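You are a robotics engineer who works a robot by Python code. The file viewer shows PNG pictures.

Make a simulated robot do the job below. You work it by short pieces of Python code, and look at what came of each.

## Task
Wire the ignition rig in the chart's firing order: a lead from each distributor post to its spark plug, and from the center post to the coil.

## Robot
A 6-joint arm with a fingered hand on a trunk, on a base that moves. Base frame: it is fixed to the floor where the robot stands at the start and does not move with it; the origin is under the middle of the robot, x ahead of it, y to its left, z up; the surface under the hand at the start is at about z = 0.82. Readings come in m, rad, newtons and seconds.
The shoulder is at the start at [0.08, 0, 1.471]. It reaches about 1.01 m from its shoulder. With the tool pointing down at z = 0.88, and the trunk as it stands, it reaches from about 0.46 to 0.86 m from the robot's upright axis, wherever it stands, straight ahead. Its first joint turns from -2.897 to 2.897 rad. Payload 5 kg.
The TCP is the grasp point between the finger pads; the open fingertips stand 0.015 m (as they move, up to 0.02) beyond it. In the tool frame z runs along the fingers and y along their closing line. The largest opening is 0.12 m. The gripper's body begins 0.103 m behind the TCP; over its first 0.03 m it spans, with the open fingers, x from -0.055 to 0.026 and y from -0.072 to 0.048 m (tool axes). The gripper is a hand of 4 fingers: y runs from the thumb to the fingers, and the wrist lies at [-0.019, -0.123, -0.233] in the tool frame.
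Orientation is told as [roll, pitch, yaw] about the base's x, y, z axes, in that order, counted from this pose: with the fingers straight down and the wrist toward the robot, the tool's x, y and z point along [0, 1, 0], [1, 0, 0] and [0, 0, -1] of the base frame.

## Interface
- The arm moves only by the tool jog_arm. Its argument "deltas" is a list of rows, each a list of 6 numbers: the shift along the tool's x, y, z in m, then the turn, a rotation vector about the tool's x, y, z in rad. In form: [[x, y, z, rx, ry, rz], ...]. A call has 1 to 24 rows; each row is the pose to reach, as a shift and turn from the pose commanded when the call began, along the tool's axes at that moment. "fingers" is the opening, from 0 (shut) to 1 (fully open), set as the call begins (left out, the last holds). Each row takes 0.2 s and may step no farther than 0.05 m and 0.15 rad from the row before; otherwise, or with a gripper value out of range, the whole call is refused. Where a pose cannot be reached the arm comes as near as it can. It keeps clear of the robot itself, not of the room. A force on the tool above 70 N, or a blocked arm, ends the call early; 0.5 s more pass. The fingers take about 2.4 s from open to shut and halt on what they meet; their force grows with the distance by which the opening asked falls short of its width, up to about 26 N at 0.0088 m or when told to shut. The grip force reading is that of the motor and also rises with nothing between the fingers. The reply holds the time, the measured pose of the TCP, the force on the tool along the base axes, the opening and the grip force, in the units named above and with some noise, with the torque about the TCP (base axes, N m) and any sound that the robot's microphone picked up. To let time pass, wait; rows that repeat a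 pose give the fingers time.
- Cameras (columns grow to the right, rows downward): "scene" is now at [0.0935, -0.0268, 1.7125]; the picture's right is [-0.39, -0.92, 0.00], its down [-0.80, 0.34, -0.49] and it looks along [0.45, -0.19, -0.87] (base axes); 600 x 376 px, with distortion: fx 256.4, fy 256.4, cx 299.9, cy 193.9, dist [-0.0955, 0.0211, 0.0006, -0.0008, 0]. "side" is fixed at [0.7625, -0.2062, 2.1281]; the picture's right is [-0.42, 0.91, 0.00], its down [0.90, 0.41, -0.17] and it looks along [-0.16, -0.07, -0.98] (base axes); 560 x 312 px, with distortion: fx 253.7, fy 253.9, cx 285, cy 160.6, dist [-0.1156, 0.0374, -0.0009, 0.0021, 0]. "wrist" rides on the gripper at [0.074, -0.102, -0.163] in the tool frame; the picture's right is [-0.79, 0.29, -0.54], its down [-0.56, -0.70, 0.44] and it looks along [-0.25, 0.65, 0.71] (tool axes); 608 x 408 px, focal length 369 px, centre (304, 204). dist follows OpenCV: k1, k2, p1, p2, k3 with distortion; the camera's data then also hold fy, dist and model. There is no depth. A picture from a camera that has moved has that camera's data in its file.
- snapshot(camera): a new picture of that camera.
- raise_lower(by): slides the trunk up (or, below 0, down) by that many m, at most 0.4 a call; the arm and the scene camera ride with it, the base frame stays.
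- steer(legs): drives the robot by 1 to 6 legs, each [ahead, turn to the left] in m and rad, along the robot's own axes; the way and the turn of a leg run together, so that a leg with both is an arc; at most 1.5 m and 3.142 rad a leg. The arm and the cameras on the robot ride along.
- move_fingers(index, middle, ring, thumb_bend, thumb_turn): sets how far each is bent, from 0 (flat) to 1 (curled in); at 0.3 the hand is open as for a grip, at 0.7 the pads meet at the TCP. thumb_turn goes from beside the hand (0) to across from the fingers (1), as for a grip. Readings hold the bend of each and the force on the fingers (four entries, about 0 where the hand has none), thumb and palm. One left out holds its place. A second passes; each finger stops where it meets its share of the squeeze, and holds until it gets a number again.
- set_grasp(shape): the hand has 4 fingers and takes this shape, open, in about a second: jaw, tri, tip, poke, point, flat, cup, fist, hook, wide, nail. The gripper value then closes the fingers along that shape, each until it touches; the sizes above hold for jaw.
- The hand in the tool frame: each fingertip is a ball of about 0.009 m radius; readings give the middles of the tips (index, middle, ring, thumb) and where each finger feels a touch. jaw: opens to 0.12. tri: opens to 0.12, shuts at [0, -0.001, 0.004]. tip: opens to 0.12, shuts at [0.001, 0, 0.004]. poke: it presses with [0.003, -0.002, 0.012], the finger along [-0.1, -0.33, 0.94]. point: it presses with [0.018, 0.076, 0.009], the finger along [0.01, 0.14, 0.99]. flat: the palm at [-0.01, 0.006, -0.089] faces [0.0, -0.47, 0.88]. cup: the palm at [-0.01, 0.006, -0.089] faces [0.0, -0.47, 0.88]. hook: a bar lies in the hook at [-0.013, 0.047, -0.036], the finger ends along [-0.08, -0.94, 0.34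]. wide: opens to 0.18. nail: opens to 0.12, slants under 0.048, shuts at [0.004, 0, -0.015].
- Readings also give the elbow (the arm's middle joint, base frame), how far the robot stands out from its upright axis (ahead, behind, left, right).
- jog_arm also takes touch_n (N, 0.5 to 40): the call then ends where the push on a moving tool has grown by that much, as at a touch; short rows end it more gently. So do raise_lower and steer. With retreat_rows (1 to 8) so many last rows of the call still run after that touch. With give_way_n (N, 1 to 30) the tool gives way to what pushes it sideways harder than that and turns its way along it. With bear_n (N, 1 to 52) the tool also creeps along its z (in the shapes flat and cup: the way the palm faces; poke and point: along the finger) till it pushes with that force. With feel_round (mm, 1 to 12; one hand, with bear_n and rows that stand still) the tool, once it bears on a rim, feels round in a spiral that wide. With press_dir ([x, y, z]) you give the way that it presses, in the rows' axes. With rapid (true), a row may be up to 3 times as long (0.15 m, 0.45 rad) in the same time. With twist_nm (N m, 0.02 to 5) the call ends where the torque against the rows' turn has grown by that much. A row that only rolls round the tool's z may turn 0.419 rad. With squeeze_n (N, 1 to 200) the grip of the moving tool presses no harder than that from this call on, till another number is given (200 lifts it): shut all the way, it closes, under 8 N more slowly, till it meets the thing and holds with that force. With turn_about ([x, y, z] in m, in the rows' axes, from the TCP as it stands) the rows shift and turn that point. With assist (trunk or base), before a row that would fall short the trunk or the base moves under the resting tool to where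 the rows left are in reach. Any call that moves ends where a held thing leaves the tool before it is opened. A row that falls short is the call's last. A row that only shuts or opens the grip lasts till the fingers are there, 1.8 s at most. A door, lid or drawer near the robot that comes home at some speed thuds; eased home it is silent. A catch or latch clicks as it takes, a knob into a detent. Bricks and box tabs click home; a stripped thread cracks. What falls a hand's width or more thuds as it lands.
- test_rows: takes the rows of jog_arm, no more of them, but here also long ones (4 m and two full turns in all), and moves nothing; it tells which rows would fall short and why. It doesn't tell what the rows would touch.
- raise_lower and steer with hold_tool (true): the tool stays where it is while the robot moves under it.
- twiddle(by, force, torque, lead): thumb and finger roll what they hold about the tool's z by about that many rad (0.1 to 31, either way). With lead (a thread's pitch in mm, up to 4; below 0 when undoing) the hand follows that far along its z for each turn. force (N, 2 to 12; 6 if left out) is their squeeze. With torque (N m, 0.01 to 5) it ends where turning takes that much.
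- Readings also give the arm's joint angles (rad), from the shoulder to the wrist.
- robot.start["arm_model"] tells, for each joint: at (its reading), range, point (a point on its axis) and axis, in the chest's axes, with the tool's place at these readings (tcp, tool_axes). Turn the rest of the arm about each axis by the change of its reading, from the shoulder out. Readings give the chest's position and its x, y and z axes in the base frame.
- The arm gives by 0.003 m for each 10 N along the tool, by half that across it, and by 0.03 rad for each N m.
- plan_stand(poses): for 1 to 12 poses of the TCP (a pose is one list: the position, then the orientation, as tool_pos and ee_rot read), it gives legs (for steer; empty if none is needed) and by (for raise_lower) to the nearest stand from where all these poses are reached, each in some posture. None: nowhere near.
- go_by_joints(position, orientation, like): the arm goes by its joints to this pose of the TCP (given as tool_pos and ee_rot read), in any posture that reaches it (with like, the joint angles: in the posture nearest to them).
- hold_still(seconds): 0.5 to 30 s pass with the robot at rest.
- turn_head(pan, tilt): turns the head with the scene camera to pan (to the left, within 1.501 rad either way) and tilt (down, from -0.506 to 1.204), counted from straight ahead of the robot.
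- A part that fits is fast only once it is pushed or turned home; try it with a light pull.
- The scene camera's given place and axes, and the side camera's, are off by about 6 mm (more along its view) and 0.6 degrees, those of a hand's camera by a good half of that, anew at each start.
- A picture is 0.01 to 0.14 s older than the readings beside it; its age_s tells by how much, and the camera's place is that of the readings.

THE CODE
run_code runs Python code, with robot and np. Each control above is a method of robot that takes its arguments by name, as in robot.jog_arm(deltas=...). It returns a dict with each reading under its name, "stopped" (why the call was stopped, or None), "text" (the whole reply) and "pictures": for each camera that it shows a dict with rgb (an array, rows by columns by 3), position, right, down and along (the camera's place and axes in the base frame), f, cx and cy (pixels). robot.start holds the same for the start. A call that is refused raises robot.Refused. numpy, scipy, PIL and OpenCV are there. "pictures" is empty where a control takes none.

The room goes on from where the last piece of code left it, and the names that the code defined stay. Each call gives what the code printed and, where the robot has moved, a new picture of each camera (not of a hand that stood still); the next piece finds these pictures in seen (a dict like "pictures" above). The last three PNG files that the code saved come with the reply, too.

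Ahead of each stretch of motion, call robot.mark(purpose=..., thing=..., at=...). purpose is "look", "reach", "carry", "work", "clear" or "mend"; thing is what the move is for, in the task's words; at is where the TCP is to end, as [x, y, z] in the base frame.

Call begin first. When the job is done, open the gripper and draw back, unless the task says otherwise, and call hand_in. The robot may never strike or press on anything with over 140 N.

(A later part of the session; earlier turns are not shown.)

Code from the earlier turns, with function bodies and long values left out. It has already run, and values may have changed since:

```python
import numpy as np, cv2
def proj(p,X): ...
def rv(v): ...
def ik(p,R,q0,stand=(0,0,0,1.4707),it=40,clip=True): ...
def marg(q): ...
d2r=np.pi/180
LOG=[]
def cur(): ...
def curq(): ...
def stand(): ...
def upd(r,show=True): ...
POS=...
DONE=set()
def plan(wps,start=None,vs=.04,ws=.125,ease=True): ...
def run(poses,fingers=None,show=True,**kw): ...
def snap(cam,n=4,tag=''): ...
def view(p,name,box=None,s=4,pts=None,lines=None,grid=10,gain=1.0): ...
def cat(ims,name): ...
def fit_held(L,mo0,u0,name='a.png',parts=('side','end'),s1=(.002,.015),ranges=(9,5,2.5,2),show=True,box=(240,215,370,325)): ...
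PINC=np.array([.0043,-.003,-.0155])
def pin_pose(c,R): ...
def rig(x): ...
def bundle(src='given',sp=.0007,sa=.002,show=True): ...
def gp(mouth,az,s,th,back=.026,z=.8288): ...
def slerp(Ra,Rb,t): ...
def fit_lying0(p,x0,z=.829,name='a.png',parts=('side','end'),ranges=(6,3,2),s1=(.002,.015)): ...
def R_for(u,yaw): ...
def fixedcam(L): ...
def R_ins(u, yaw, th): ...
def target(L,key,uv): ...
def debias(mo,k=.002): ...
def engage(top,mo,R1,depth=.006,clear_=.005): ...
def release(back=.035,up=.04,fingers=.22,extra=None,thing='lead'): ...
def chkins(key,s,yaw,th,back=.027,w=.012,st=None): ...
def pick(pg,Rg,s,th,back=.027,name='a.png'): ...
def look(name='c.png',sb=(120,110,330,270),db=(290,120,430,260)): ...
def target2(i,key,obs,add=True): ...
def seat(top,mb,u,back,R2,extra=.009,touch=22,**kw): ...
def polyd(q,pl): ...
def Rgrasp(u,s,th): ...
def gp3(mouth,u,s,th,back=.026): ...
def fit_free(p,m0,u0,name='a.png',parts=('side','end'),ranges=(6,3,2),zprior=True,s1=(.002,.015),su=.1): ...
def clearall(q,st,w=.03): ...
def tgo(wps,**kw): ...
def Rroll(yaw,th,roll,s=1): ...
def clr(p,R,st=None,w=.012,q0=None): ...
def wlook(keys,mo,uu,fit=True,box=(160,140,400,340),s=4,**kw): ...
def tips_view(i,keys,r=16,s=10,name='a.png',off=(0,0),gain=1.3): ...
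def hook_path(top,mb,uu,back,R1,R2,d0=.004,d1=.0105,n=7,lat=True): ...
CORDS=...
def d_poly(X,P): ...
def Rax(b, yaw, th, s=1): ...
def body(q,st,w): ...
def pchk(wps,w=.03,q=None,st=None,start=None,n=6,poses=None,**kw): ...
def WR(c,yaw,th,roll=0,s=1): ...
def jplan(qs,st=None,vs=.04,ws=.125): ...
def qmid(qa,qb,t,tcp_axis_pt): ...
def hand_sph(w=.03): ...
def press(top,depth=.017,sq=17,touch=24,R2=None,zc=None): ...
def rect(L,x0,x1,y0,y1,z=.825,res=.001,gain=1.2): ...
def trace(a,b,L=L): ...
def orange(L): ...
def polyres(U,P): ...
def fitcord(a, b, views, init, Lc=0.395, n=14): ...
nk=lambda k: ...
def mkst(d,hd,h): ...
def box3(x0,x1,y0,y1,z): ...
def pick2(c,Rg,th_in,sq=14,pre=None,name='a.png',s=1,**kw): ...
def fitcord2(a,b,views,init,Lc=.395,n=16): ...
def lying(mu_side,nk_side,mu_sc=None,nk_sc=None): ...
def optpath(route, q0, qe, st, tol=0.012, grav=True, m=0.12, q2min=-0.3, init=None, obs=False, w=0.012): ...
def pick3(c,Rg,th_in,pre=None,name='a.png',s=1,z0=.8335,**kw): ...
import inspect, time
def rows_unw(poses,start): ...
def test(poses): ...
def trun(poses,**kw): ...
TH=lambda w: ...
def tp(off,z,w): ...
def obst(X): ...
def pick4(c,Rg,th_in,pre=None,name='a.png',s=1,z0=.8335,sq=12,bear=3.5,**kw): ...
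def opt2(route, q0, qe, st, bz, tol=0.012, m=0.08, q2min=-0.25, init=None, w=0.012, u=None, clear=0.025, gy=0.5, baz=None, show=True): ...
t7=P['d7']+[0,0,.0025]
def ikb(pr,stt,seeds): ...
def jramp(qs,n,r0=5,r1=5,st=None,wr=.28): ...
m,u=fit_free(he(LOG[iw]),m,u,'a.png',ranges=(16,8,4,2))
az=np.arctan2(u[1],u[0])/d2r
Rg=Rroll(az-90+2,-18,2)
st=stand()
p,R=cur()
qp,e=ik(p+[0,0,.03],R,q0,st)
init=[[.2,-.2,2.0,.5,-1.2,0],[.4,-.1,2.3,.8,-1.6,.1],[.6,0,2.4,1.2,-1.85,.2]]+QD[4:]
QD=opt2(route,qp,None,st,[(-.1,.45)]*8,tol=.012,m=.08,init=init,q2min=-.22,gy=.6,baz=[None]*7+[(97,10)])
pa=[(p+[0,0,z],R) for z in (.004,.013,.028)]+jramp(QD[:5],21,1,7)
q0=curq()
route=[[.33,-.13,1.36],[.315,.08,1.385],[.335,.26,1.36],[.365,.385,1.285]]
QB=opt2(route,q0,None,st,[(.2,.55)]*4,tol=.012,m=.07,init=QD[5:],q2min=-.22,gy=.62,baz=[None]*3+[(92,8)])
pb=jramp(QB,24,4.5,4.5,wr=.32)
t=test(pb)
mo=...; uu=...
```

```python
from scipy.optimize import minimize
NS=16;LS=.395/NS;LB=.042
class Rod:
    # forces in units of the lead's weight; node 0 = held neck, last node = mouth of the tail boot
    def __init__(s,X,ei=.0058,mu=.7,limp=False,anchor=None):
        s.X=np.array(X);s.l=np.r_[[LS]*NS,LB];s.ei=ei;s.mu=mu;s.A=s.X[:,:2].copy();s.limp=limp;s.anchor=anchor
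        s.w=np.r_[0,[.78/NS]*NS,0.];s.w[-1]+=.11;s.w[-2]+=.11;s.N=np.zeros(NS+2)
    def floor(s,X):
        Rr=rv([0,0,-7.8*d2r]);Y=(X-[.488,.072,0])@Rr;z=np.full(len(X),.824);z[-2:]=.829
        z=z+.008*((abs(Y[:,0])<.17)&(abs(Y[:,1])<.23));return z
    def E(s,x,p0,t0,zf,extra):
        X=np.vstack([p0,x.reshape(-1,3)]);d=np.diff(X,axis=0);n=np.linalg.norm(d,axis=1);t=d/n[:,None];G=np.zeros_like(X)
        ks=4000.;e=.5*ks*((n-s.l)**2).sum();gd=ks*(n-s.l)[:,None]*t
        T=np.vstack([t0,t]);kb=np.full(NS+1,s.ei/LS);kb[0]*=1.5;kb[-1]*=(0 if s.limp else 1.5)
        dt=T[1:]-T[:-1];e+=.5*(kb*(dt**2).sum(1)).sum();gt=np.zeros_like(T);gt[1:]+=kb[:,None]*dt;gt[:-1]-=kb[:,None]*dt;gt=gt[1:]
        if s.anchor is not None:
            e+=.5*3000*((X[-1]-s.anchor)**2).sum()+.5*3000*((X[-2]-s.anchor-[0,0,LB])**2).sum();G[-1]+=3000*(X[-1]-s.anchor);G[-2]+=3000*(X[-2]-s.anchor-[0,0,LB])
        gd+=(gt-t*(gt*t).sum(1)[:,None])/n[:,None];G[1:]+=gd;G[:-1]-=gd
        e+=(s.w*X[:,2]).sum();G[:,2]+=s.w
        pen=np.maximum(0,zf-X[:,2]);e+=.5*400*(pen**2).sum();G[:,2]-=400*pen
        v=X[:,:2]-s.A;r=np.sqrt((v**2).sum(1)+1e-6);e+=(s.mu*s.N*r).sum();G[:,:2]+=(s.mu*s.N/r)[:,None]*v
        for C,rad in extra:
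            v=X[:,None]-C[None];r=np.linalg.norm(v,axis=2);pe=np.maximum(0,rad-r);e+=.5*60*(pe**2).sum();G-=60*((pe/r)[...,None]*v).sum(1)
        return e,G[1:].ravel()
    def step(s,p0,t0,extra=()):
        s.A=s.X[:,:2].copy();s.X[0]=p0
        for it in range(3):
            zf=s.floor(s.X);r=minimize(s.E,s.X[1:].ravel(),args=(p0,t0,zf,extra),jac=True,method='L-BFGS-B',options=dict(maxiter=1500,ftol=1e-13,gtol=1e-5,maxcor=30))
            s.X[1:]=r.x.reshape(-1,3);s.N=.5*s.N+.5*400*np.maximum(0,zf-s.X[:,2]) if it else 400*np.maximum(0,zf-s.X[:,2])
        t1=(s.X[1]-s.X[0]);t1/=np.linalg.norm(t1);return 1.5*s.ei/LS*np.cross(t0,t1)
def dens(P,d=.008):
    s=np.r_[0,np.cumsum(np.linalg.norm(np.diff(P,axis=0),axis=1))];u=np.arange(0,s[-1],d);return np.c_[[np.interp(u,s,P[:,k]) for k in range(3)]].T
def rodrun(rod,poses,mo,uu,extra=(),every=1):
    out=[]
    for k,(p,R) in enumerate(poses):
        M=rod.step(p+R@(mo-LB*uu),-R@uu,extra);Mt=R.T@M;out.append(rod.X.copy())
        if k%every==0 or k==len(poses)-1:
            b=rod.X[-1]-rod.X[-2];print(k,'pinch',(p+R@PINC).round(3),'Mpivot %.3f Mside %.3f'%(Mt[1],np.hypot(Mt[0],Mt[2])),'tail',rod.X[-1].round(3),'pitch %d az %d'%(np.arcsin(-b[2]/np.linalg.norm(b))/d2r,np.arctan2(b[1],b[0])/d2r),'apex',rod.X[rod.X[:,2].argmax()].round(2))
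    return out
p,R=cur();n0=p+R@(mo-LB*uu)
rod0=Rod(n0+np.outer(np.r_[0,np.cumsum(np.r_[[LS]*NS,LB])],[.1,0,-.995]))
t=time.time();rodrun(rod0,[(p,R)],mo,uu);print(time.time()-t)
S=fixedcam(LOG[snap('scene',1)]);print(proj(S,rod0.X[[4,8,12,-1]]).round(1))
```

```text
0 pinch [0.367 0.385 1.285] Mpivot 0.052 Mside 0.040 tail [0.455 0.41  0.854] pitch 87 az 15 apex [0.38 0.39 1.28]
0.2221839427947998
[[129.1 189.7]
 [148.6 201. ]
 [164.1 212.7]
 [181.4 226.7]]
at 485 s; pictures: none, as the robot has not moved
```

```python
import copy
def extras(skip=()):
    E=[(dens(P_),.009) for k,P_ in CORDS.items() if k not in skip]
    E.append((np.array([[*POS[k][:2],z] for k in POS for z in np.arange(POS[k][2]-.04,POS[k][2]+(.02 if k in DONE else -.005),.008)]),.012))
    Rr=rv([0,0,-7.8*d2r])
    E.append((np.array([np.array(c_)+Rr@[x,y,0] for c_ in ([.504,.23,.852],[.464,-.082,.852]) for x in np.arange(-.125,.126,.01) for y in (-.005,.005)]),.017))
    E.append((np.array([[.483+r_*np.cos(a),.075+r_*np.sin(a),z] for r_,na in((.05,24),(.025,10),(0,1)) for a in np.arange(na)*2*np.pi/na for z in (.938,.915)]),.023))
    return E
EX=extras()
def tryp(wps,rod=None,mo_=None,uu_=None,every=3):
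    ps=plan(wps,vs=.02,ws=.1,ease=False);rod=copy.deepcopy(rod or rod0);out=rodrun(rod,ps,mo if mo_ is None else mo_,uu if uu_ is None else uu_,EX,every);return ps,rod,out
wps=[WR([.365,.37,1.245],88,-36,25),WR([.36,.27,1.21],95,-25,22),WR([.36,.15,1.14],103,5,15),WR([.385,.06,1.09],112,40,8),WR([.43,.025,1.06],120,60,3),WR([.478,.032,1.028],120,68,0)]
t=time.time();ps,rod,out=tryp(wps);print(time.time()-t)
```

```text
0 pinch [0.366 0.38  1.264] Mpivot 0.056 Mside 0.037 tail [0.457 0.403 0.834] pitch 87 az 13 apex [0.38 0.38 1.26]
3 pinch [0.363 0.346 1.232] Mpivot 0.038 Mside 0.021 tail [0.457 0.403 0.827] pitch 72 az 141 apex [0.37 0.35 1.22]
6 pinch [0.36  0.285 1.215] Mpivot 0.049 Mside 0.022 tail [0.457 0.403 0.828] pitch 58 az 111 apex [0.37 0.29 1.21]
9 pinch [0.359 0.231 1.19 ] Mpivot 0.068 Mside 0.016 tail [0.458 0.403 0.828] pitch 49 az 103 apex [0.37 0.23 1.19]
12 pinch [0.359 0.181 1.159] Mpivot 0.088 Mside 0.004 tail [0.459 0.4   0.828] pitch 43 az 99 apex [0.37 0.18 1.16]
15 pinch [0.361 0.134 1.131] Mpivot 0.098 Mside 0.006 tail [0.472 0.37  0.828] pitch 40 az 99 apex [0.37 0.14 1.13]
18 pinch [0.372 0.088 1.107] Mpivot 0.107 Mside 0.011 tail [0.49  0.332 0.828] pitch 42 az 100 apex [0.41 0.1  1.12]
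21 pinch [0.391 0.051 1.084] Mpivot 0.113 Mside 0.020 tail [0.507 0.304 0.828] pitch 45 az 100 apex [0.44 0.07 1.11]
24 pinch [0.429 0.025 1.061] Mpivot 0.108 Mside 0.037 tail [0.51  0.3   0.836] pitch 48 az 105 apex [0.47 0.05 1.1 ]
27 pinch [0.478 0.032 1.028] Mpivot 0.092 Mside 0.039 tail [0.51  0.301 0.836] pitch 46 az 129 apex [0.52 0.08 1.08]
22.369736194610596
at 485 s; pictures: none, as the robot has not moved
```

```python
def simp(wps,th0,thr=.06,rod=None,every=3,start=None,back=.0277,ps=None,ex=None):
    ps=ps or plan(wps,vs=.025,ws=.13,ease=False,start=start);rod=copy.deepcopy(rod or rod0);th=th0;out=[];ex=EX if ex is None else ex
    for k,(p,R) in enumerate(ps):
        for it in range(4):
            u_=np.array([np.sin(th*d2r),0,np.cos(th*d2r)]);M=R.T@rod.step(p+R@(PINC-(LB-back)*u_),-R@u_,ex)
            ex_=abs(M[1])-thr
            if ex_<.004 or (M[1]<0 and th<=35):break
            th=max(35,th+np.sign(M[1])*ex_/.075/d2r)
        out.append(rod.X.copy())
        if k%every==0 or k==len(ps)-1:
            b=rod.X[-1]-rod.X[-2];print(k,'pinch',(p+R@PINC).round(3),'th %d Mp %.3f Ms %.3f'%(th,M[1],np.hypot(M[0],M[2])),'tail',rod.X[-1].round(3),'pitch %d az %d'%(np.arcsin(-b[2]/np.linalg.norm(b))/d2r,np.arctan2(b[1],b[0])/d2r),'apex',rod.X[rod.X[:,2].argmax()].round(2))
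    return ps,rod,out
print('S2 a')
wps=[WR([.40,.39,1.265],70,-36,28),WR([.50,.43,1.24],30,-36,30),WR([.62,.42,1.17],5,-25,35),WR([.72,.39,1.05],0,0,28),WR([.73,.35,.98],0,40,18),WR([.68,.28,.98],0,58,8),WR([.61,.215,.96],0,60,0)]
ps,rod,out=simp(wps,87);pchk(None,poses=ps,w=.012)
```

```text
S2 a
0 pinch [0.379 0.386 1.276] th 87 Mp 0.055 Ms 0.040 tail [0.474 0.401 0.848] pitch 87 az 9 apex [0.39 0.39 1.27]
3 pinch [0.424 0.399 1.258] th 87 Mp 0.060 Ms 0.039 tail [0.521 0.376 0.832] pitch 87 az -13 apex [0.44 0.4  1.25]
6 pinch [0.479 0.426 1.246] th 87 Mp 0.049 Ms 0.034 tail [0.523 0.375 0.828] pitch 76 az 165 apex [0.49 0.42 1.24]
9 pinch [0.539 0.429 1.223] th 87 Mp 0.045 Ms 0.032 tail [0.523 0.375 0.828] pitch 57 az 153 apex [0.55 0.42 1.22]
12 pinch [0.602 0.423 1.184] th 87 Mp 0.045 Ms 0.032 tail [0.523 0.375 0.828] pitch 37 az 147 apex [0.61 0.41 1.18]
15 pinch [0.658 0.413 1.136] th 87 Mp 0.050 Ms 0.033 tail [0.523 0.375 0.828] pitch 19 az 144 apex [0.66 0.4  1.13]
18 pinch [0.708 0.399 1.077] th 87 Mp 0.057 Ms 0.035 tail [0.522 0.375 0.828] pitch 3 az 140 apex [0.71 0.38 1.08]
21 pinch [0.723 0.383 1.029] th 87 Mp 0.062 Ms 0.031 tail [0.521 0.375 0.828] pitch 0 az 132 apex [0.72 0.34 1.03]
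24 pinch [0.729 0.363 0.987] th 97 Mp 0.063 Ms 0.029 tail [0.521 0.377 0.828] pitch 0 az 121 apex [0.72 0.33 1.  ]
27 pinch [0.714 0.32  0.98 ] th 111 Mp 0.061 Ms 0.035 tail [0.519 0.381 0.828] pitch 0 az 112 apex [0.71 0.28 0.99]
30 pinch [0.663 0.262 0.978] th 123 Mp 0.060 Ms 0.048 tail [0.512 0.399 0.828] pitch 1 az 97 apex [0.66 0.23 0.99]
33 pinch [0.61  0.215 0.96 ] th 123 Mp 0.062 Ms 0.066 tail [0.502 0.388 0.828] pitch 7 az 77 apex [0.61 0.18 0.97]
rows 34 bad [23, 24, 25, 26, 27, 28, 29, 30, 31, 32, 33] marg 0.0 jump 2.03 q2min 0.27 [('cH', (52, 21, 30)), ('p5', (57, 3, 30)), ('cA', (66, 25, 30)), ('p7', (80, 19, 30)), ('p3', (115, 4, 30)), ('railL', (119, 24, 30))] qend [-1.37  2.16  0.03 -2.21 -2.01  3.  ]
at 485 s; pictures: none, as the robot has not moved
```

```python
def S1(yaws,pts,ths,rolls): return [WR(a,b,c_,d_) for a,b,c_,d_ in zip(pts,yaws,ths,rolls)]
print('near-side tail, yaw 105')
pts=[[.325,.37,1.25],[.31,.26,1.21],[.31,.13,1.12],[.33,.05,1.03],[.37,.03,1.02],[.43,.028,1.045],[.476,.03,1.028]]
ps,rod,out=simp(S1([86,88,90,92,95,100,105],pts,[-36,-30,-5,30,60,70,68],[25,22,15,8,3,0,0]),87,thr=.10)
print('yaw 120')
ps,rod,out=simp(S1([86,92,100,105,110,115,120],pts,[-36,-30,-5,30,60,70,68],[25,22,15,8,3,0,0]),87,thr=.10)
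```

```text
near-side tail, yaw 105
0 pinch [0.345 0.381 1.268] th 87 Mp 0.056 Ms 0.039 tail [0.438 0.405 0.84 ] pitch 87 az 14 apex [0.36 0.38 1.26]
3 pinch [0.317 0.343 1.235] th 87 Mp 0.043 Ms 0.023 tail [0.436 0.404 0.828] pitch 77 az 98 apex [0.33 0.34 1.23]
6 pinch [0.31  0.267 1.213] th 87 Mp 0.053 Ms 0.019 tail [0.437 0.404 0.828] pitch 56 az 85 apex [0.32 0.27 1.21]
9 pinch [0.309 0.205 1.178] th 87 Mp 0.074 Ms 0.006 tail [0.437 0.402 0.828] pitch 44 az 86 apex [0.32 0.21 1.17]
12 pinch [0.309 0.147 1.135] th 87 Mp 0.083 Ms 0.005 tail [0.44  0.384 0.828] pitch 33 az 90 apex [0.32 0.15 1.13]
15 pinch [0.314 0.092 1.078] th 87 Mp 0.093 Ms 0.019 tail [0.446 0.362 0.828] pitch 24 az 94 apex [0.33 0.09 1.08]
18 pinch [0.33 0.05 1.03] th 87 Mp 0.100 Ms 0.043 tail [0.451 0.347 0.828] pitch 23 az 97 apex [0.37 0.05 1.04]
21 pinch [0.355 0.033 1.023] th 87 Mp 0.097 Ms 0.072 tail [0.454 0.335 0.828] pitch 35 az 96 apex [0.4  0.05 1.06]
24 pinch [0.407 0.029 1.038] th 87 Mp 0.088 Ms 0.081 tail [0.47  0.312 0.836] pitch 45 az 108 apex [0.46 0.07 1.08]
27 pinch [0.476 0.03  1.028] th 87 Mp 0.090 Ms 0.078 tail [0.476 0.307 0.828] pitch 44 az 128 apex [0.52 0.08 1.08]
yaw 120
0 pinch [0.344 0.381 1.268] th 87 Mp 0.056 Ms 0.038 tail [0.437 0.405 0.84 ] pitch 87 az 14 apex [0.36 0.38 1.26]
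3 pinch [0.317 0.34  1.234] th 87 Mp 0.042 Ms 0.023 tail [0.437 0.405 0.828] pitch 76 az 98 apex [0.33 0.34 1.23]
6 pinch [0.31  0.262 1.211] th 87 Mp 0.051 Ms 0.020 tail [0.437 0.405 0.828] pitch 55 az 86 apex [0.32 0.26 1.2 ]
9 pinch [0.309 0.198 1.174] th 87 Mp 0.070 Ms 0.008 tail [0.438 0.404 0.828] pitch 43 az 87 apex [0.32 0.2  1.17]
12 pinch [0.31  0.139 1.128] th 87 Mp 0.082 Ms 0.005 tail [0.439 0.395 0.828] pitch 33 az 89 apex [0.32 0.14 1.13]
15 pinch [0.317 0.082 1.065] th 87 Mp 0.092 Ms 0.019 tail [0.443 0.378 0.828] pitch 24 az 94 apex [0.35 0.09 1.07]
18 pinch [0.334 0.045 1.028] th 87 Mp 0.100 Ms 0.038 tail [0.449 0.36  0.828] pitch 26 az 95 apex [0.39 0.07 1.05]
21 pinch [0.364 0.031 1.021] th 87 Mp 0.100 Ms 0.063 tail [0.452 0.345 0.828] pitch 37 az 94 apex [0.4  0.06 1.06]
24 pinch [0.429 0.028 1.045] th 87 Mp 0.098 Ms 0.075 tail [0.475 0.311 0.829] pitch 51 az 105 apex [0.47 0.08 1.09]
26 pinch [0.476 0.03  1.028] th 87 Mp 0.092 Ms 0.065 tail [0.476 0.311 0.828] pitch 48 az 128 apex [0.51 0.08 1.08]
at 485 s; pictures: none, as the robot has not moved
```

```python
print('A: tail far-left, forward arch, roll negative')
pts=[[.42,.37,1.25],[.39,.27,1.20],[.34,.15,1.12],[.32,.06,1.03],[.35,.04,1.02],[.41,.04,1.05],[.476,.03,1.028]]
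ps,rod,out=simp(S1([95,125,145,150,148,138,122],pts,[-36,-30,-5,25,60,72,68],[25,15,5,-5,-15,-15,0]),87,thr=.09)
print(rod.X[::2].round(3).tolist());pchk(None,poses=ps,w=.012,st=mkst(-.04,-34.5,1.5))
```

```text
A: tail far-left, forward arch, roll negative
0 pinch [0.395 0.382 1.271] th 87 Mp 0.056 Ms 0.039 tail [0.486 0.412 0.843] pitch 87 az 18 apex [0.41 0.39 1.26]
3 pinch [0.417 0.353 1.237] th 87 Mp 0.040 Ms 0.020 tail [0.507 0.408 0.827] pitch 80 az -176 apex [0.43 0.36 1.23]
6 pinch [0.395 0.285 1.208] th 87 Mp 0.025 Ms 0.019 tail [0.507 0.409 0.827] pitch 69 az 139 apex [0.41 0.29 1.2 ]
9 pinch [0.371 0.225 1.173] th 87 Mp 0.038 Ms 0.031 tail [0.507 0.41  0.827] pitch 45 az 100 apex [0.38 0.23 1.17]
12 pinch [0.345 0.167 1.134] th 87 Mp 0.062 Ms 0.020 tail [0.508 0.412 0.827] pitch 25 az 72 apex [0.35 0.18 1.13]
15 pinch [0.329 0.106 1.077] th 87 Mp 0.072 Ms 0.001 tail [0.51  0.415 0.828] pitch 26 az 61 apex [0.34 0.12 1.08]
18 pinch [0.32 0.06 1.03] th 87 Mp 0.089 Ms 0.008 tail [0.501 0.398 0.828] pitch 25 az 61 apex [0.34 0.09 1.04]
21 pinch [0.332 0.044 1.024] th 97 Mp 0.083 Ms 0.019 tail [0.491 0.382 0.828] pitch 29 az 61 apex [0.35 0.1  1.04]
24 pinch [0.367 0.04  1.029] th 107 Mp 0.083 Ms 0.033 tail [0.49  0.379 0.828] pitch 35 az 70 apex [0.39 0.09 1.06]
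27 pinch [0.433 0.039 1.048] th 115 Mp 0.091 Ms 0.046 tail [0.49  0.372 0.828] pitch 37 az 98 apex [0.46 0.09 1.07]
29 pinch [0.476 0.03  1.028] th 119 Mp 0.081 Ms 0.068 tail [0.493 0.368 0.828] pitch 32 az 114 apex [0.52 0.07 1.05]
[[0.485, 0.036, 1.037], [0.515, 0.072, 1.05], [0.535, 0.115, 1.038], [0.546, 0.156, 1.012], [0.549, 0.193, 0.979], [0.546, 0.228, 0.944], [0.537, 0.263, 0.91], [0.524, 0.299, 0.879], [0.508, 0.336, 0.851]]
rows 30 bad [3, 4, 5, 6, 7, 8, 9, 10, 11, 12, 13, 14, 15, 16, 17, 18, 19, 20, 21, 22, 23, 24, 25] marg 0.0 jump 0.27 q2min -0.12 [('dc', (21, 24, 29)), ('d5', (21, 25, 29)), ('cH', (22, 25, 29)), ('cB', (24, 24, 29)), ('d7', (34, 24, 29)), ('d2', (37, 0, 29))] qend [-0.19 -0.01  1.81  1.29 -1.72 -2.71]
at 485 s; pictures: none, as the robot has not moved
```

```python
q0=curq();p,R=cur();st=stand()
route=[[.345,.375,1.25],[.335,.30,1.222]]
QA=opt2(route,q0,None,st,[(.45,.7),(.4,.65)],tol=.008,m=.07,init=[q0,q0],q2min=-.22,gy=.6,baz=[(88,8),(95,8)])
pa=jramp(QA,14,4,2);t=test(pa);print(t)
if 'every row' in t:
    r=run(pa)
    i=snap('wrist',1);mo,uu,im=fit_held(LOG[i],mo,uu,None)
    r=upd(robot.jog_arm(deltas=[[0]*6]*2,fingers=0,squeeze_n=20))
    i=snap('wrist',1);mo,uu,im2=fit_held(LOG[i],mo,uu,None);cat([im,im2],'a.png')
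    i1,i2=look('c.png',sb=(80,130,280,270),db=(350,110,490,240))
```

```text
[-1.17  0.39  1.84  1.39 -1.69 -0.22] [0.345 0.375 1.25 ] boot [-0.76 -0.23  0.61] g [-0.63 -0.47  0.62] yaw 86
[-1.05  0.3   1.9   1.47 -1.84 -0.22] [0.335 0.3   1.222] boot [-0.72 -0.23  0.65] g [-0.67 -0.42  0.61] yaw 87
max step 0.012 0.027
every row is in reach
t 490.3 stop None p [0.3251, 0.3076, 1.2118] e [0.829, -0.433, 1.526] F [-0.6, 0.5, -0.9] w 0.0102 g 12.1 q [-1.044, 0.291, 0.0, 1.911, 1.47, -1.843, -0.213] h 1.4988
   | touch: [[0.0049, 0.0061, -0.0146], -, -, [0.0041, -0.011, -0.0173]]
   | joints allow a turn about the tool's z of: [0.873, -0.698]
held mouth [ 0.0321 -0.0025 -0.015 ] u [ 0.9975  0.0077 -0.0707] th 94.1 uy 0.4 back 0.0273 off [0.0002 0.0003 0.0028] (23, 25, 0.13)
t 491.2 stop None p [0.3251, 0.308, 1.2117] e [0.827, -0.432, 1.527] F [-0.3, -0.5, 0.1] w 0.0085 g 19.8 q [-1.045, 0.293, 0.0, 1.909, 1.47, -1.843, -0.213] h 1.4988
   | mean force: [0.18, -0.04, -0.12]
   | touch: [[0.0074, 0.0062, -0.0143], -, -, [0.0028, -0.0105, -0.0157]]
   | joints allow a turn about the tool's z of: [0.873, -0.698]
held mouth [ 0.0295 -0.0061 -0.0141] u [ 0.9861 -0.1552 -0.0601] th 93.5 uy -8.9 back 0.0247 off [ 0.0002 -0.      0.0027] (22, 25, 0.09)
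at 492 s; pictures: scene, wrist, side, a.png, c.png
```

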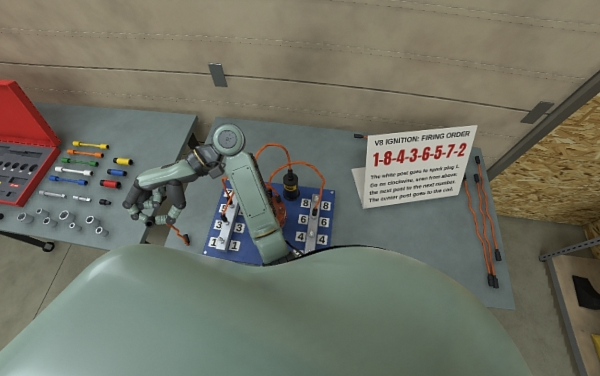

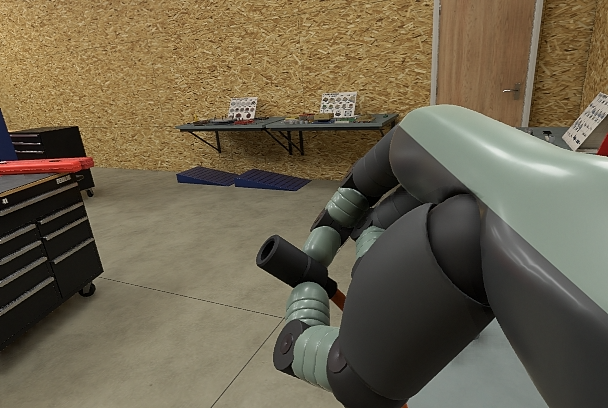

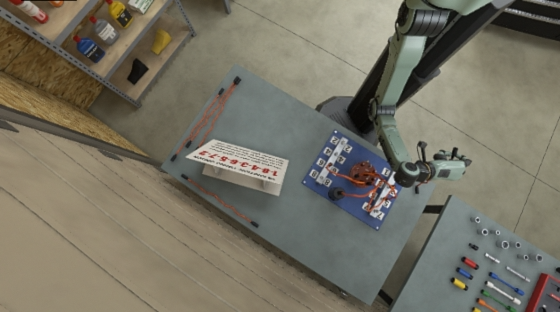

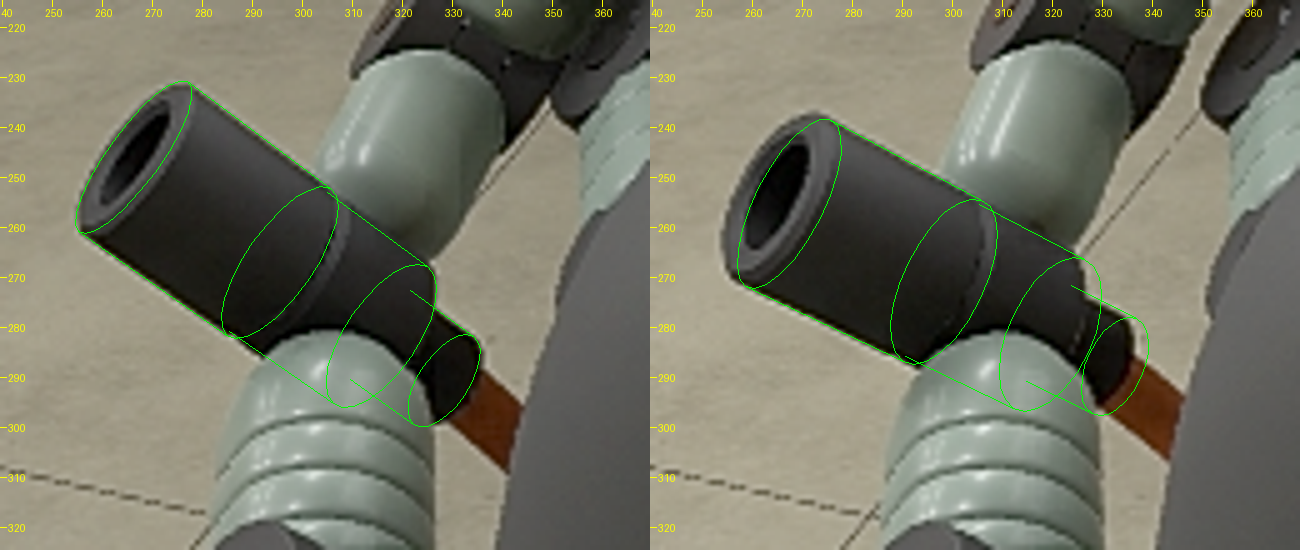

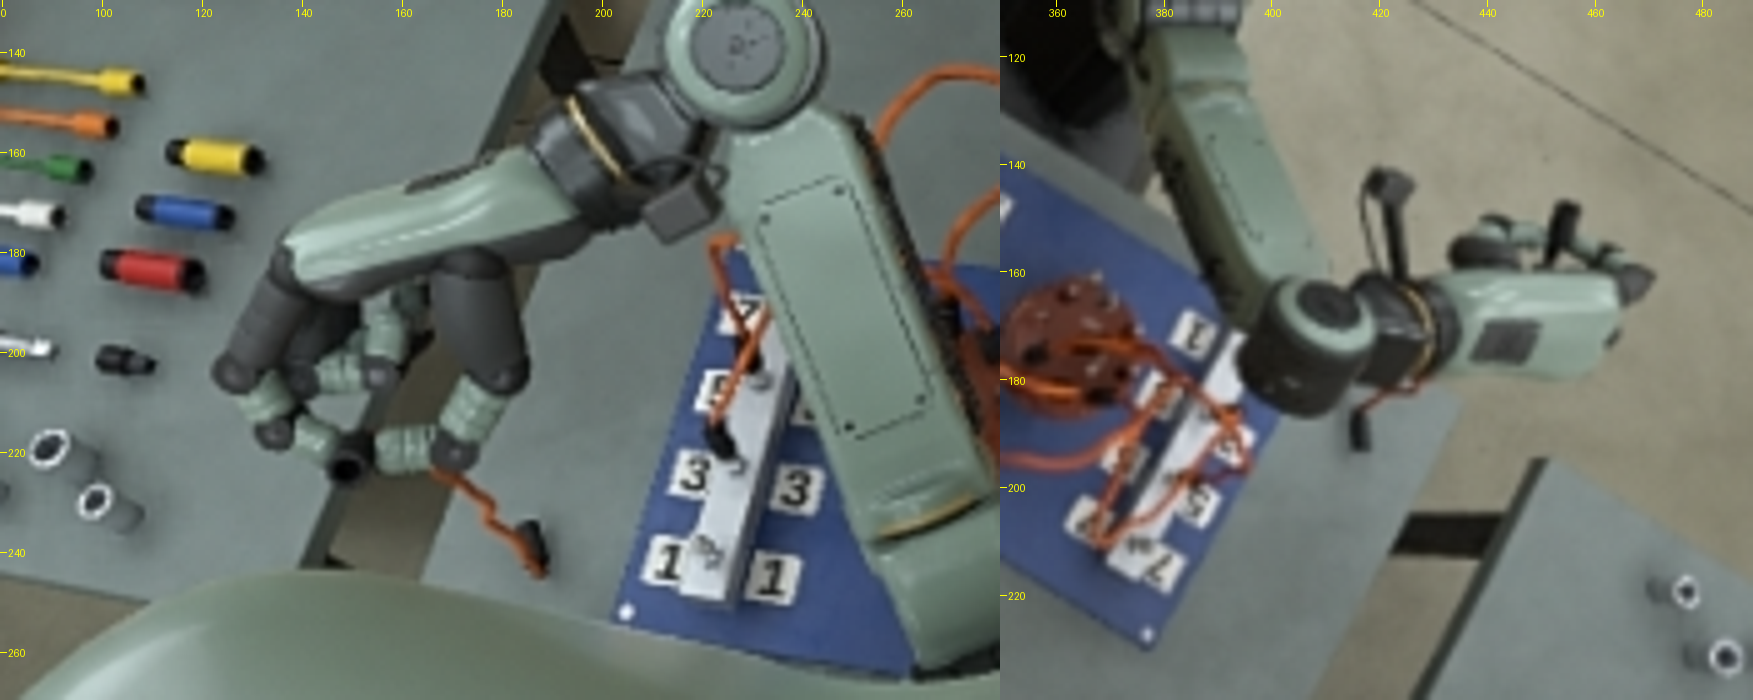

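```python
S=fixedcam(LOG[i1]);D=fixedcam(LOG[i2])
m,u=lying((416.3,193),(416,186),(185,233.5),(187.5,244.5))
q0=curq();st=stand()
qe,e=ik(*WR([.345,.004,.853],146,6,2),[-0.54,-0.06,1.52,0.51,-1.95,-2.56],st);print(qe.round(2),e)
if e>1e-3 or marg(qe)<.03:
    for yaw,th,ro in [(140,8,0),(135,8,0),(130,10,0),(125,10,0)]:
        q_,e_=ik(*WR([.345,.004,.853],yaw,th,ro),qe,st);print(yaw,q_.round(2),round(e_,4),clr(*WR([.345,.004,.853],yaw,th,ro),w=.03))
```

```text
[0.4333 0.4004 0.829 ] az 23 len 0.042
[-0.6  -0.06  1.68  0.51 -2.01 -2.43] 0.04173373352924911
140 [-0.56 -0.1   1.73  0.54 -2.01 -2.38] 0.014 None
135 [-0.54 -0.12  1.75  0.56 -2.01 -2.32] 0.0004 ([('railR', (10, 21)), ('board', (14, 24)), ('p2', (15, 4))], 0.0, -0.12)
130 [-0.5  -0.15  1.78  0.6  -1.96 -2.29] 0.0 ([('railR', (7, 21)), ('p2', (10, 4)), ('board', (14, 24))], 0.05, -0.15)
125 [-0.48 -0.17  1.8   0.61 -1.92 -2.23] 0.0 ([('railR', (5, 21)), ('p2', (6, 21)), ('brass', (13, 22))], 0.09, -0.17)
at 492 s; pictures: none, as the robot has not moved
```

```python
res=[]
for yaw in (135,145,155):
  for th in (0,10,20):
    for ro in (0,-10,-20):
        pr=WR([.345,.010,.856],yaw,th,ro);q_,e_=ik(*pr,qe,st)
        if e_<1e-3:
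            X,rad=body(q_,st,.03);cl=min((float((v-rad).min()),k) for k,v in obst(X).items())
            print(yaw,th,ro,q_.round(2),round(float(marg(q_)),2),round(cl[0]*1000),cl[1])
```

```text
135 0 -10 [-0.71 -0.13  1.82  0.39 -1.97 -2.15] 0.04 10 brass
135 0 -20 [-0.82 -0.19  1.91  0.26 -1.87 -2.08] 0.14 9 brass
135 10 0 [-0.54 -0.13  1.77  0.58 -1.99 -2.33] 0.01 14 brass
135 10 -10 [-0.63 -0.2   1.89  0.47 -1.88 -2.3 ] 0.12 13 board
135 10 -20 [-0.74 -0.27  1.97  0.33 -1.76 -2.24] 0.25 9 board
135 20 0 [-0.45 -0.19  1.81  0.66 -1.94 -2.49] 0.07 13 p2
135 20 -10 [-0.53 -0.27  1.92  0.55 -1.81 -2.48] 0.19 13 board
135 20 -20 [-0.64 -0.34  2.01  0.43 -1.67 -2.44] 0.34 9 board
145 0 -20 [-0.84 -0.19  1.9   0.24 -1.9  -2.23] 0.1 9 board
145 10 -10 [-0.66 -0.18  1.86  0.44 -1.95 -2.44] 0.06 13 board
145 10 -20 [-0.75 -0.26  1.96  0.32 -1.82 -2.4 ] 0.19 9 board
145 20 -10 [-0.55 -0.23  1.89  0.53 -1.9  -2.61] 0.11 13 board
145 20 -20 [-0.64 -0.31  1.99  0.42 -1.75 -2.6 ] 0.26 9 board
155 0 -20 [-0.87 -0.18  1.9   0.2  -1.94 -2.39] 0.07 9 board
155 10 -20 [-0.77 -0.24  1.95  0.3  -1.87 -2.56] 0.14 9 board
155 20 -10 [-0.58 -0.19  1.86  0.49 -1.97 -2.74] 0.03 13 board
155 20 -20 [-0.64 -0.28  1.97  0.41 -1.82 -2.76] 0.18 9 board
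at 492 s; pictures: none, as the robot has not moved
```

```python
qe,e=ik(*WR([.345,.008,.854],145,8,-12),[-.66,-.18,1.86,.44,-1.95,-2.44],st);print(qe.round(2),e)
route=[[.335,.19,1.14],[.335,.09,1.04],[.342,.025,.93]]
QA=opt2(route,q0,qe,st,[(.3,.7),(.15,.6),(0,.45)],tol=.01,m=.05,q2min=-.22,gy=.6,clear=.02)
pa=jramp(QA,22,2,3);pchk(None,poses=pa,w=.014);t=test(pa);print(t)
if 'every row' in t:
    robot.mark(purpose='mend',thing='lead 7: lay the stiff end down',at=pa[-1][0].round(3).tolist())
    r=run(pa)
    i1,i2=look('c.png',sb=(160,160,340,290),db=(320,110,450,230))
```

```text
[-0.69 -0.18  1.87  0.39 -1.94 -2.41] 4.792467561321292e-07
[-0.78  0.03  2.17  1.3  -1.92 -0.6 ] [0.335 0.19  1.14 ] boot [-0.89 -0.29  0.36] g [-0.38 -0.42  0.83] yaw 87
[-0.54 -0.18  2.24  1.   -1.96 -1.08] [0.335 0.09  1.04 ] boot [-0.98 -0.13  0.15] g [-0.13 -0.25  0.96] yaw 86
[-0.54 -0.21  2.06  0.66 -1.95 -1.72] [0.342 0.025 0.93 ] boot [-0.91 -0.42 -0.  ] g [0.06 0.02 1.  ] yaw 106
max step 0.032 0.114
rows 22 bad [] marg 0.05 jump 0.15 q2min -0.21 [('board', (12, 24, 21)), ('brass', (16, 22, 17)), ('table', (20, 24, 21)), ('p2', (22, 3, 17)), ('railR', (26, 3, 18)), ('cap', (31, 22, 13))] qend [-0.69 -0.18  1.87  0.39 -1.94 -2.41]
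every row is in reach
t 497.3 stop None p [0.3477, 0.0144, 0.84] e [-0.139, 0.206, 2.529] F [-0.1, 0.0, 0.4] w 0.009 g 20.1 q [-0.691, -0.18, 0.0, 1.866, 0.396, -1.936, -2.403] h 1.4988
   | touch: [[0.0053, 0.006, -0.0151], -, -, [0.0046, -0.0113, -0.0167]]
   | joints allow a turn about the tool's z of: [0.524, -0.175]
at 497 s; pictures: scene, wrist, side, c.png
```

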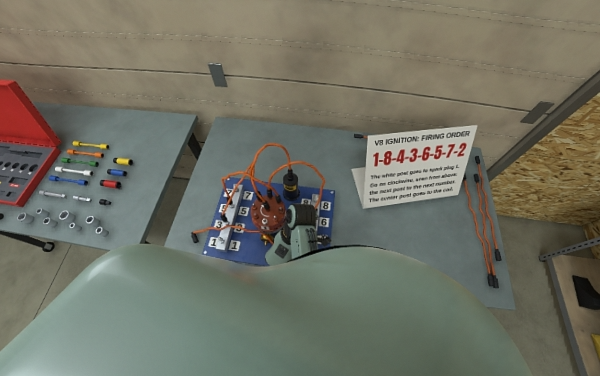

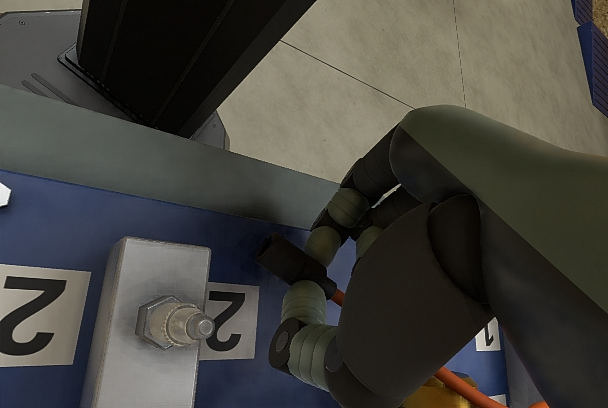

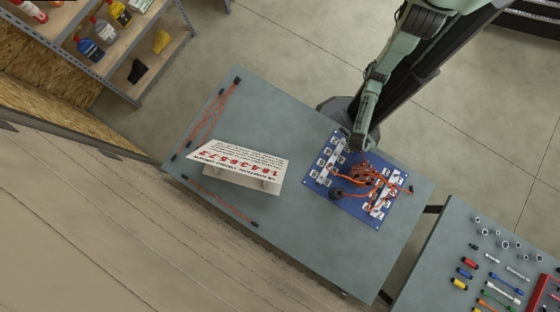

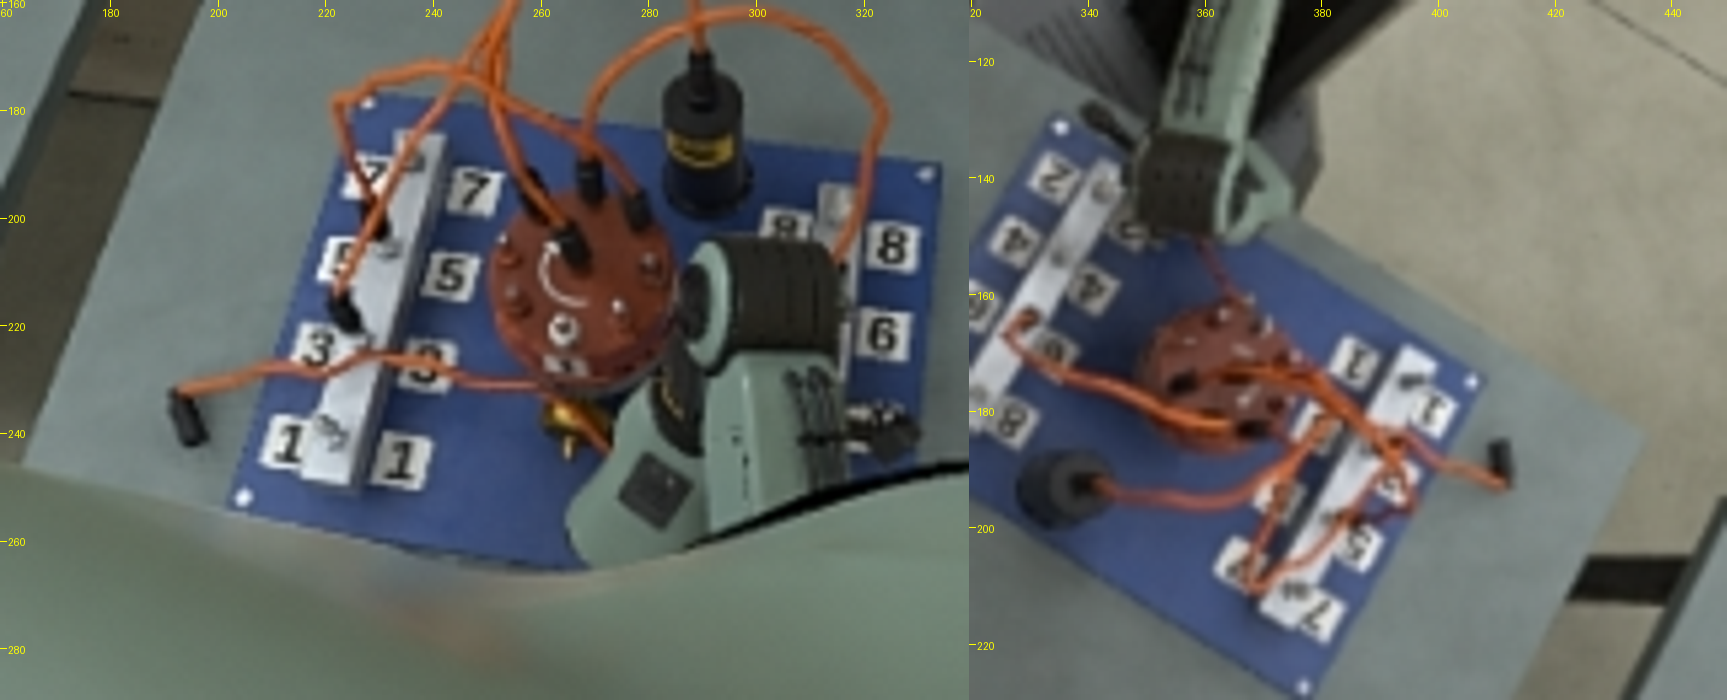

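```python
S=fixedcam(LOG[i1]);D=fixedcam(LOG[i2])
m,u=lying((410.4,184.8),(411.2,192.5),(195.5,242),(192.3,232.5));print(m-.042*u)
q0=curq()
for pt in ([.335,-.025,.885],[.335,-.028,.905],[.325,-.025,.875]):
  for yaw,th,ro in [(150,0,-20),(155,5,-20),(160,5,-25),(150,-10,-20)]:
        pr=WR(pt,yaw,th,ro);q_,e_=ik(*pr,q0,st)
        if e_<1e-3:
            X,rad=body(q_,st,.03);cl=min((float((v-rad).min()),k) for k,v in obst(X).items())
            print(pt,yaw,th,ro,q_.round(2),round(float(marg(q_)),2),round(cl[0]*1000),cl[1])
```

```text
[0.4035 0.3544 0.829 ] az -153 len 0.041
[0.4409 0.3737 0.829 ]
[0.335, -0.025, 0.885] 155 5 -20 [-0.71 -0.25  2.04  0.23 -2.   -2.57] 0.0 13 p2
[0.335, -0.025, 0.885] 160 5 -25 [-0.75 -0.29  2.08  0.17 -1.94 -2.64] 0.07 17 p2
[0.335, -0.028, 0.905] 160 5 -25 [-0.74 -0.29  2.14  0.18 -2.   -2.64] 0.01 21 p2
[0.325, -0.025, 0.875] 150 0 -20 [-0.75 -0.25  2.01  0.2  -1.99 -2.41] 0.02 7 p2
[0.325, -0.025, 0.875] 155 5 -20 [-0.71 -0.27  2.03  0.23 -1.97 -2.57] 0.04 8 p2
[0.325, -0.025, 0.875] 160 5 -25 [-0.76 -0.32  2.07  0.17 -1.9  -2.64] 0.11 14 p2
at 497 s; pictures: none, as the robot has not moved
```

```python
r=upd(robot.raise_lower(by=.05));st=stand();q0=curq()
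wps=[WR([.34,-.008,.90],152,6,-16),WR([.333,-.032,.892],158,5,-21)]
ps=plan(wps,vs=.012,ws=.06,ease=False);pchk(None,poses=ps,w=.03);r=trun(ps)
i1,i2=look('c.png',sb=(160,160,340,290),db=(320,110,450,230))
```

```text
t 498.4 stop None p [0.348, 0.0142, 0.8879] e [-0.138, 0.206, 2.529] F [0.0, -0.1, -0.9] w 0.009 g 19.7 q [-0.691, -0.18, 0.0, 1.866, 0.396, -1.936, -2.403] h 1.5479
   | touch: [[0.0056, 0.0054, -0.0151], -, -, [0.0042, -0.0107, -0.0152]]
rows 5 bad [] marg 0.07 jump 0.07 q2min -0.27 [('p2', (10, 19, 4)), ('railR', (25, 24, 4)), ('brass', (40, 22, 0)), ('board', (45, 24, 4)), ('p4', (52, 3, 4)), ('table', (53, 24, 4))] qend [-0.69 -0.27  1.93  0.2  -1.88 -2.67]
t 499.8 stop None p [0.3356, -0.0277, 0.8771] e [-0.09, 0.368, 2.755] F [-0.3, -0.8, 0.0] w 0.0082 g 20.6 q [-0.689, -0.271, 0.0, 1.934, 0.202, -1.876, -2.67] h 1.5483
   | touch: [[0.0045, 0.0065, -0.015], -, -, [0.0027, -0.0108, -0.0161]]
   | joints allow a turn about the tool's z of: [0.175, -0.524]
at 500 s; pictures: scene, wrist, side, c.png
```

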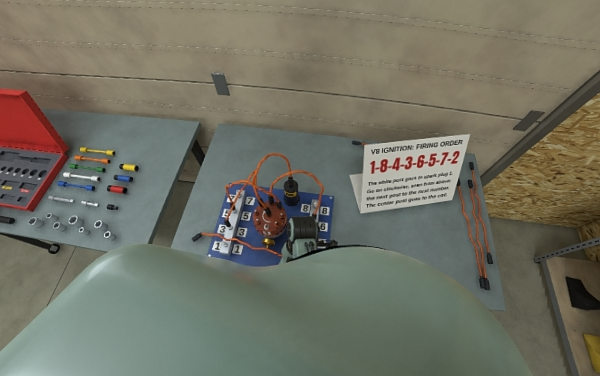

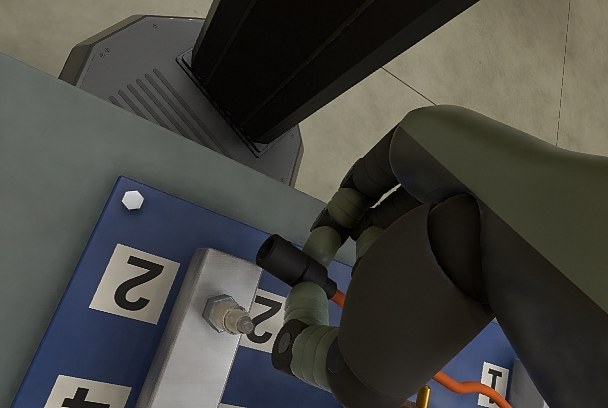

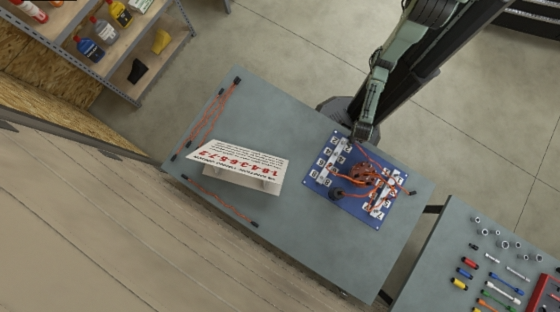

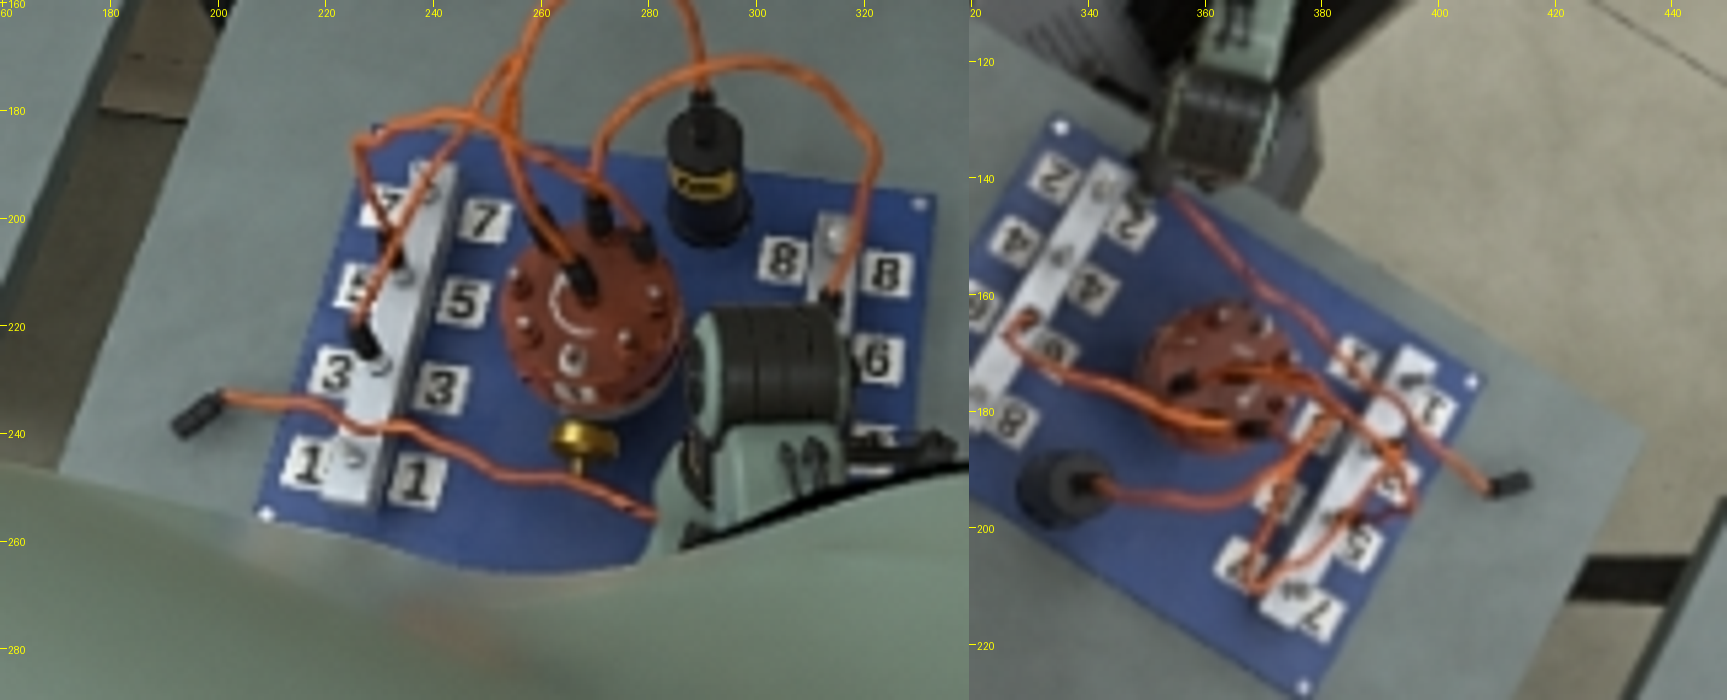

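```python
S=fixedcam(LOG[i1]);D=fixedcam(LOG[i2])
m,u=lying((415.8,191.6),(408.6,193.8),(191.8,239.8),(200.5,233.2));az=np.arctan2(u[1],u[0])/d2r;c=m-.0275*u
for th in (-24,-18,-12,-6): print(th,clr(*WR(np.r_[c[:2],.83],az-90,th),w=.034))
q0=curq();qe,e=ik(*WR(np.r_[c[:2],.868],az-90,-14),[-1.34,.29,1.1,.42,-.83,-.36],st);print(qe.round(2),e)
qa,e=ik(*WR([.335,-.018,.93],152,10,-20),q0,st);print(qa.round(2),e)
Q=[q0]+opt2([[.33,.06,1.01],[.34,.21,1.03],[.40,.34,.97]],qa,qe,st,None,tol=.015,m=.05,w=.034,clear=.035,q2min=-.24)
poses=jplan(Q);pchk(None,poses=poses,w=.034);t=test(poses);print(t)
```

```text
[0.4262 0.393  0.829 ] az 131 len 0.041
-24 ([('p3', (-15, 14)), ('table', (0, 24)), ('cA', (2, 14))], 1.03, 0.2)
-18 ([('table', (0, 24)), ('p3', (0, 14)), ('board', (13, 3))], 1.08, 0.19)
-12 ([('table', (-1, 24)), ('board', (13, 3)), ('p3', (17, 14))], 1.12, 0.18)
-6 ([('table', (-1, 24)), ('board', (14, 3)), ('p3', (34, 14))], 1.13, 0.18)
[-1.37  0.15  1.3   0.23 -0.8   0.03] 1.9903560572307548e-07
[-0.66 -0.27  2.05  0.3  -1.95 -2.59] 9.9174559881669e-06
[-0.93 -0.24  2.26  0.37 -1.96 -1.8 ] [0.33 0.06 1.01] boot [-0.69 -0.72 -0.05] g [0.16 0.33 0.93] yaw 126
[-1.22 -0.11  2.16  0.44 -1.68 -1.12] [0.34 0.21 1.03] boot [-0.92 -0.39 -0.08] g [0.16 0.11 0.98] yaw 103
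[-1.35  0.07  1.73  0.36 -1.22 -0.53] [0.4  0.34 0.97] boot [-0.99  0.15  0.09] g [-0.03 -0.03  1.  ] yaw 72
rows 20 bad [] marg 0.05 jump 0.23 q2min -0.27 [('p2', (25, 19, 0)), ('p3', (29, 13, 19)), ('table', (38, 24, 19)), ('cA', (42, 11, 19)), ('board', (44, 3, 19)), ('railR', (45, 24, 0))] qend [-1.37  0.15  1.3   0.23 -0.8   0.03]
every row is in reach
at 500 s; pictures: scene, wrist, side
```

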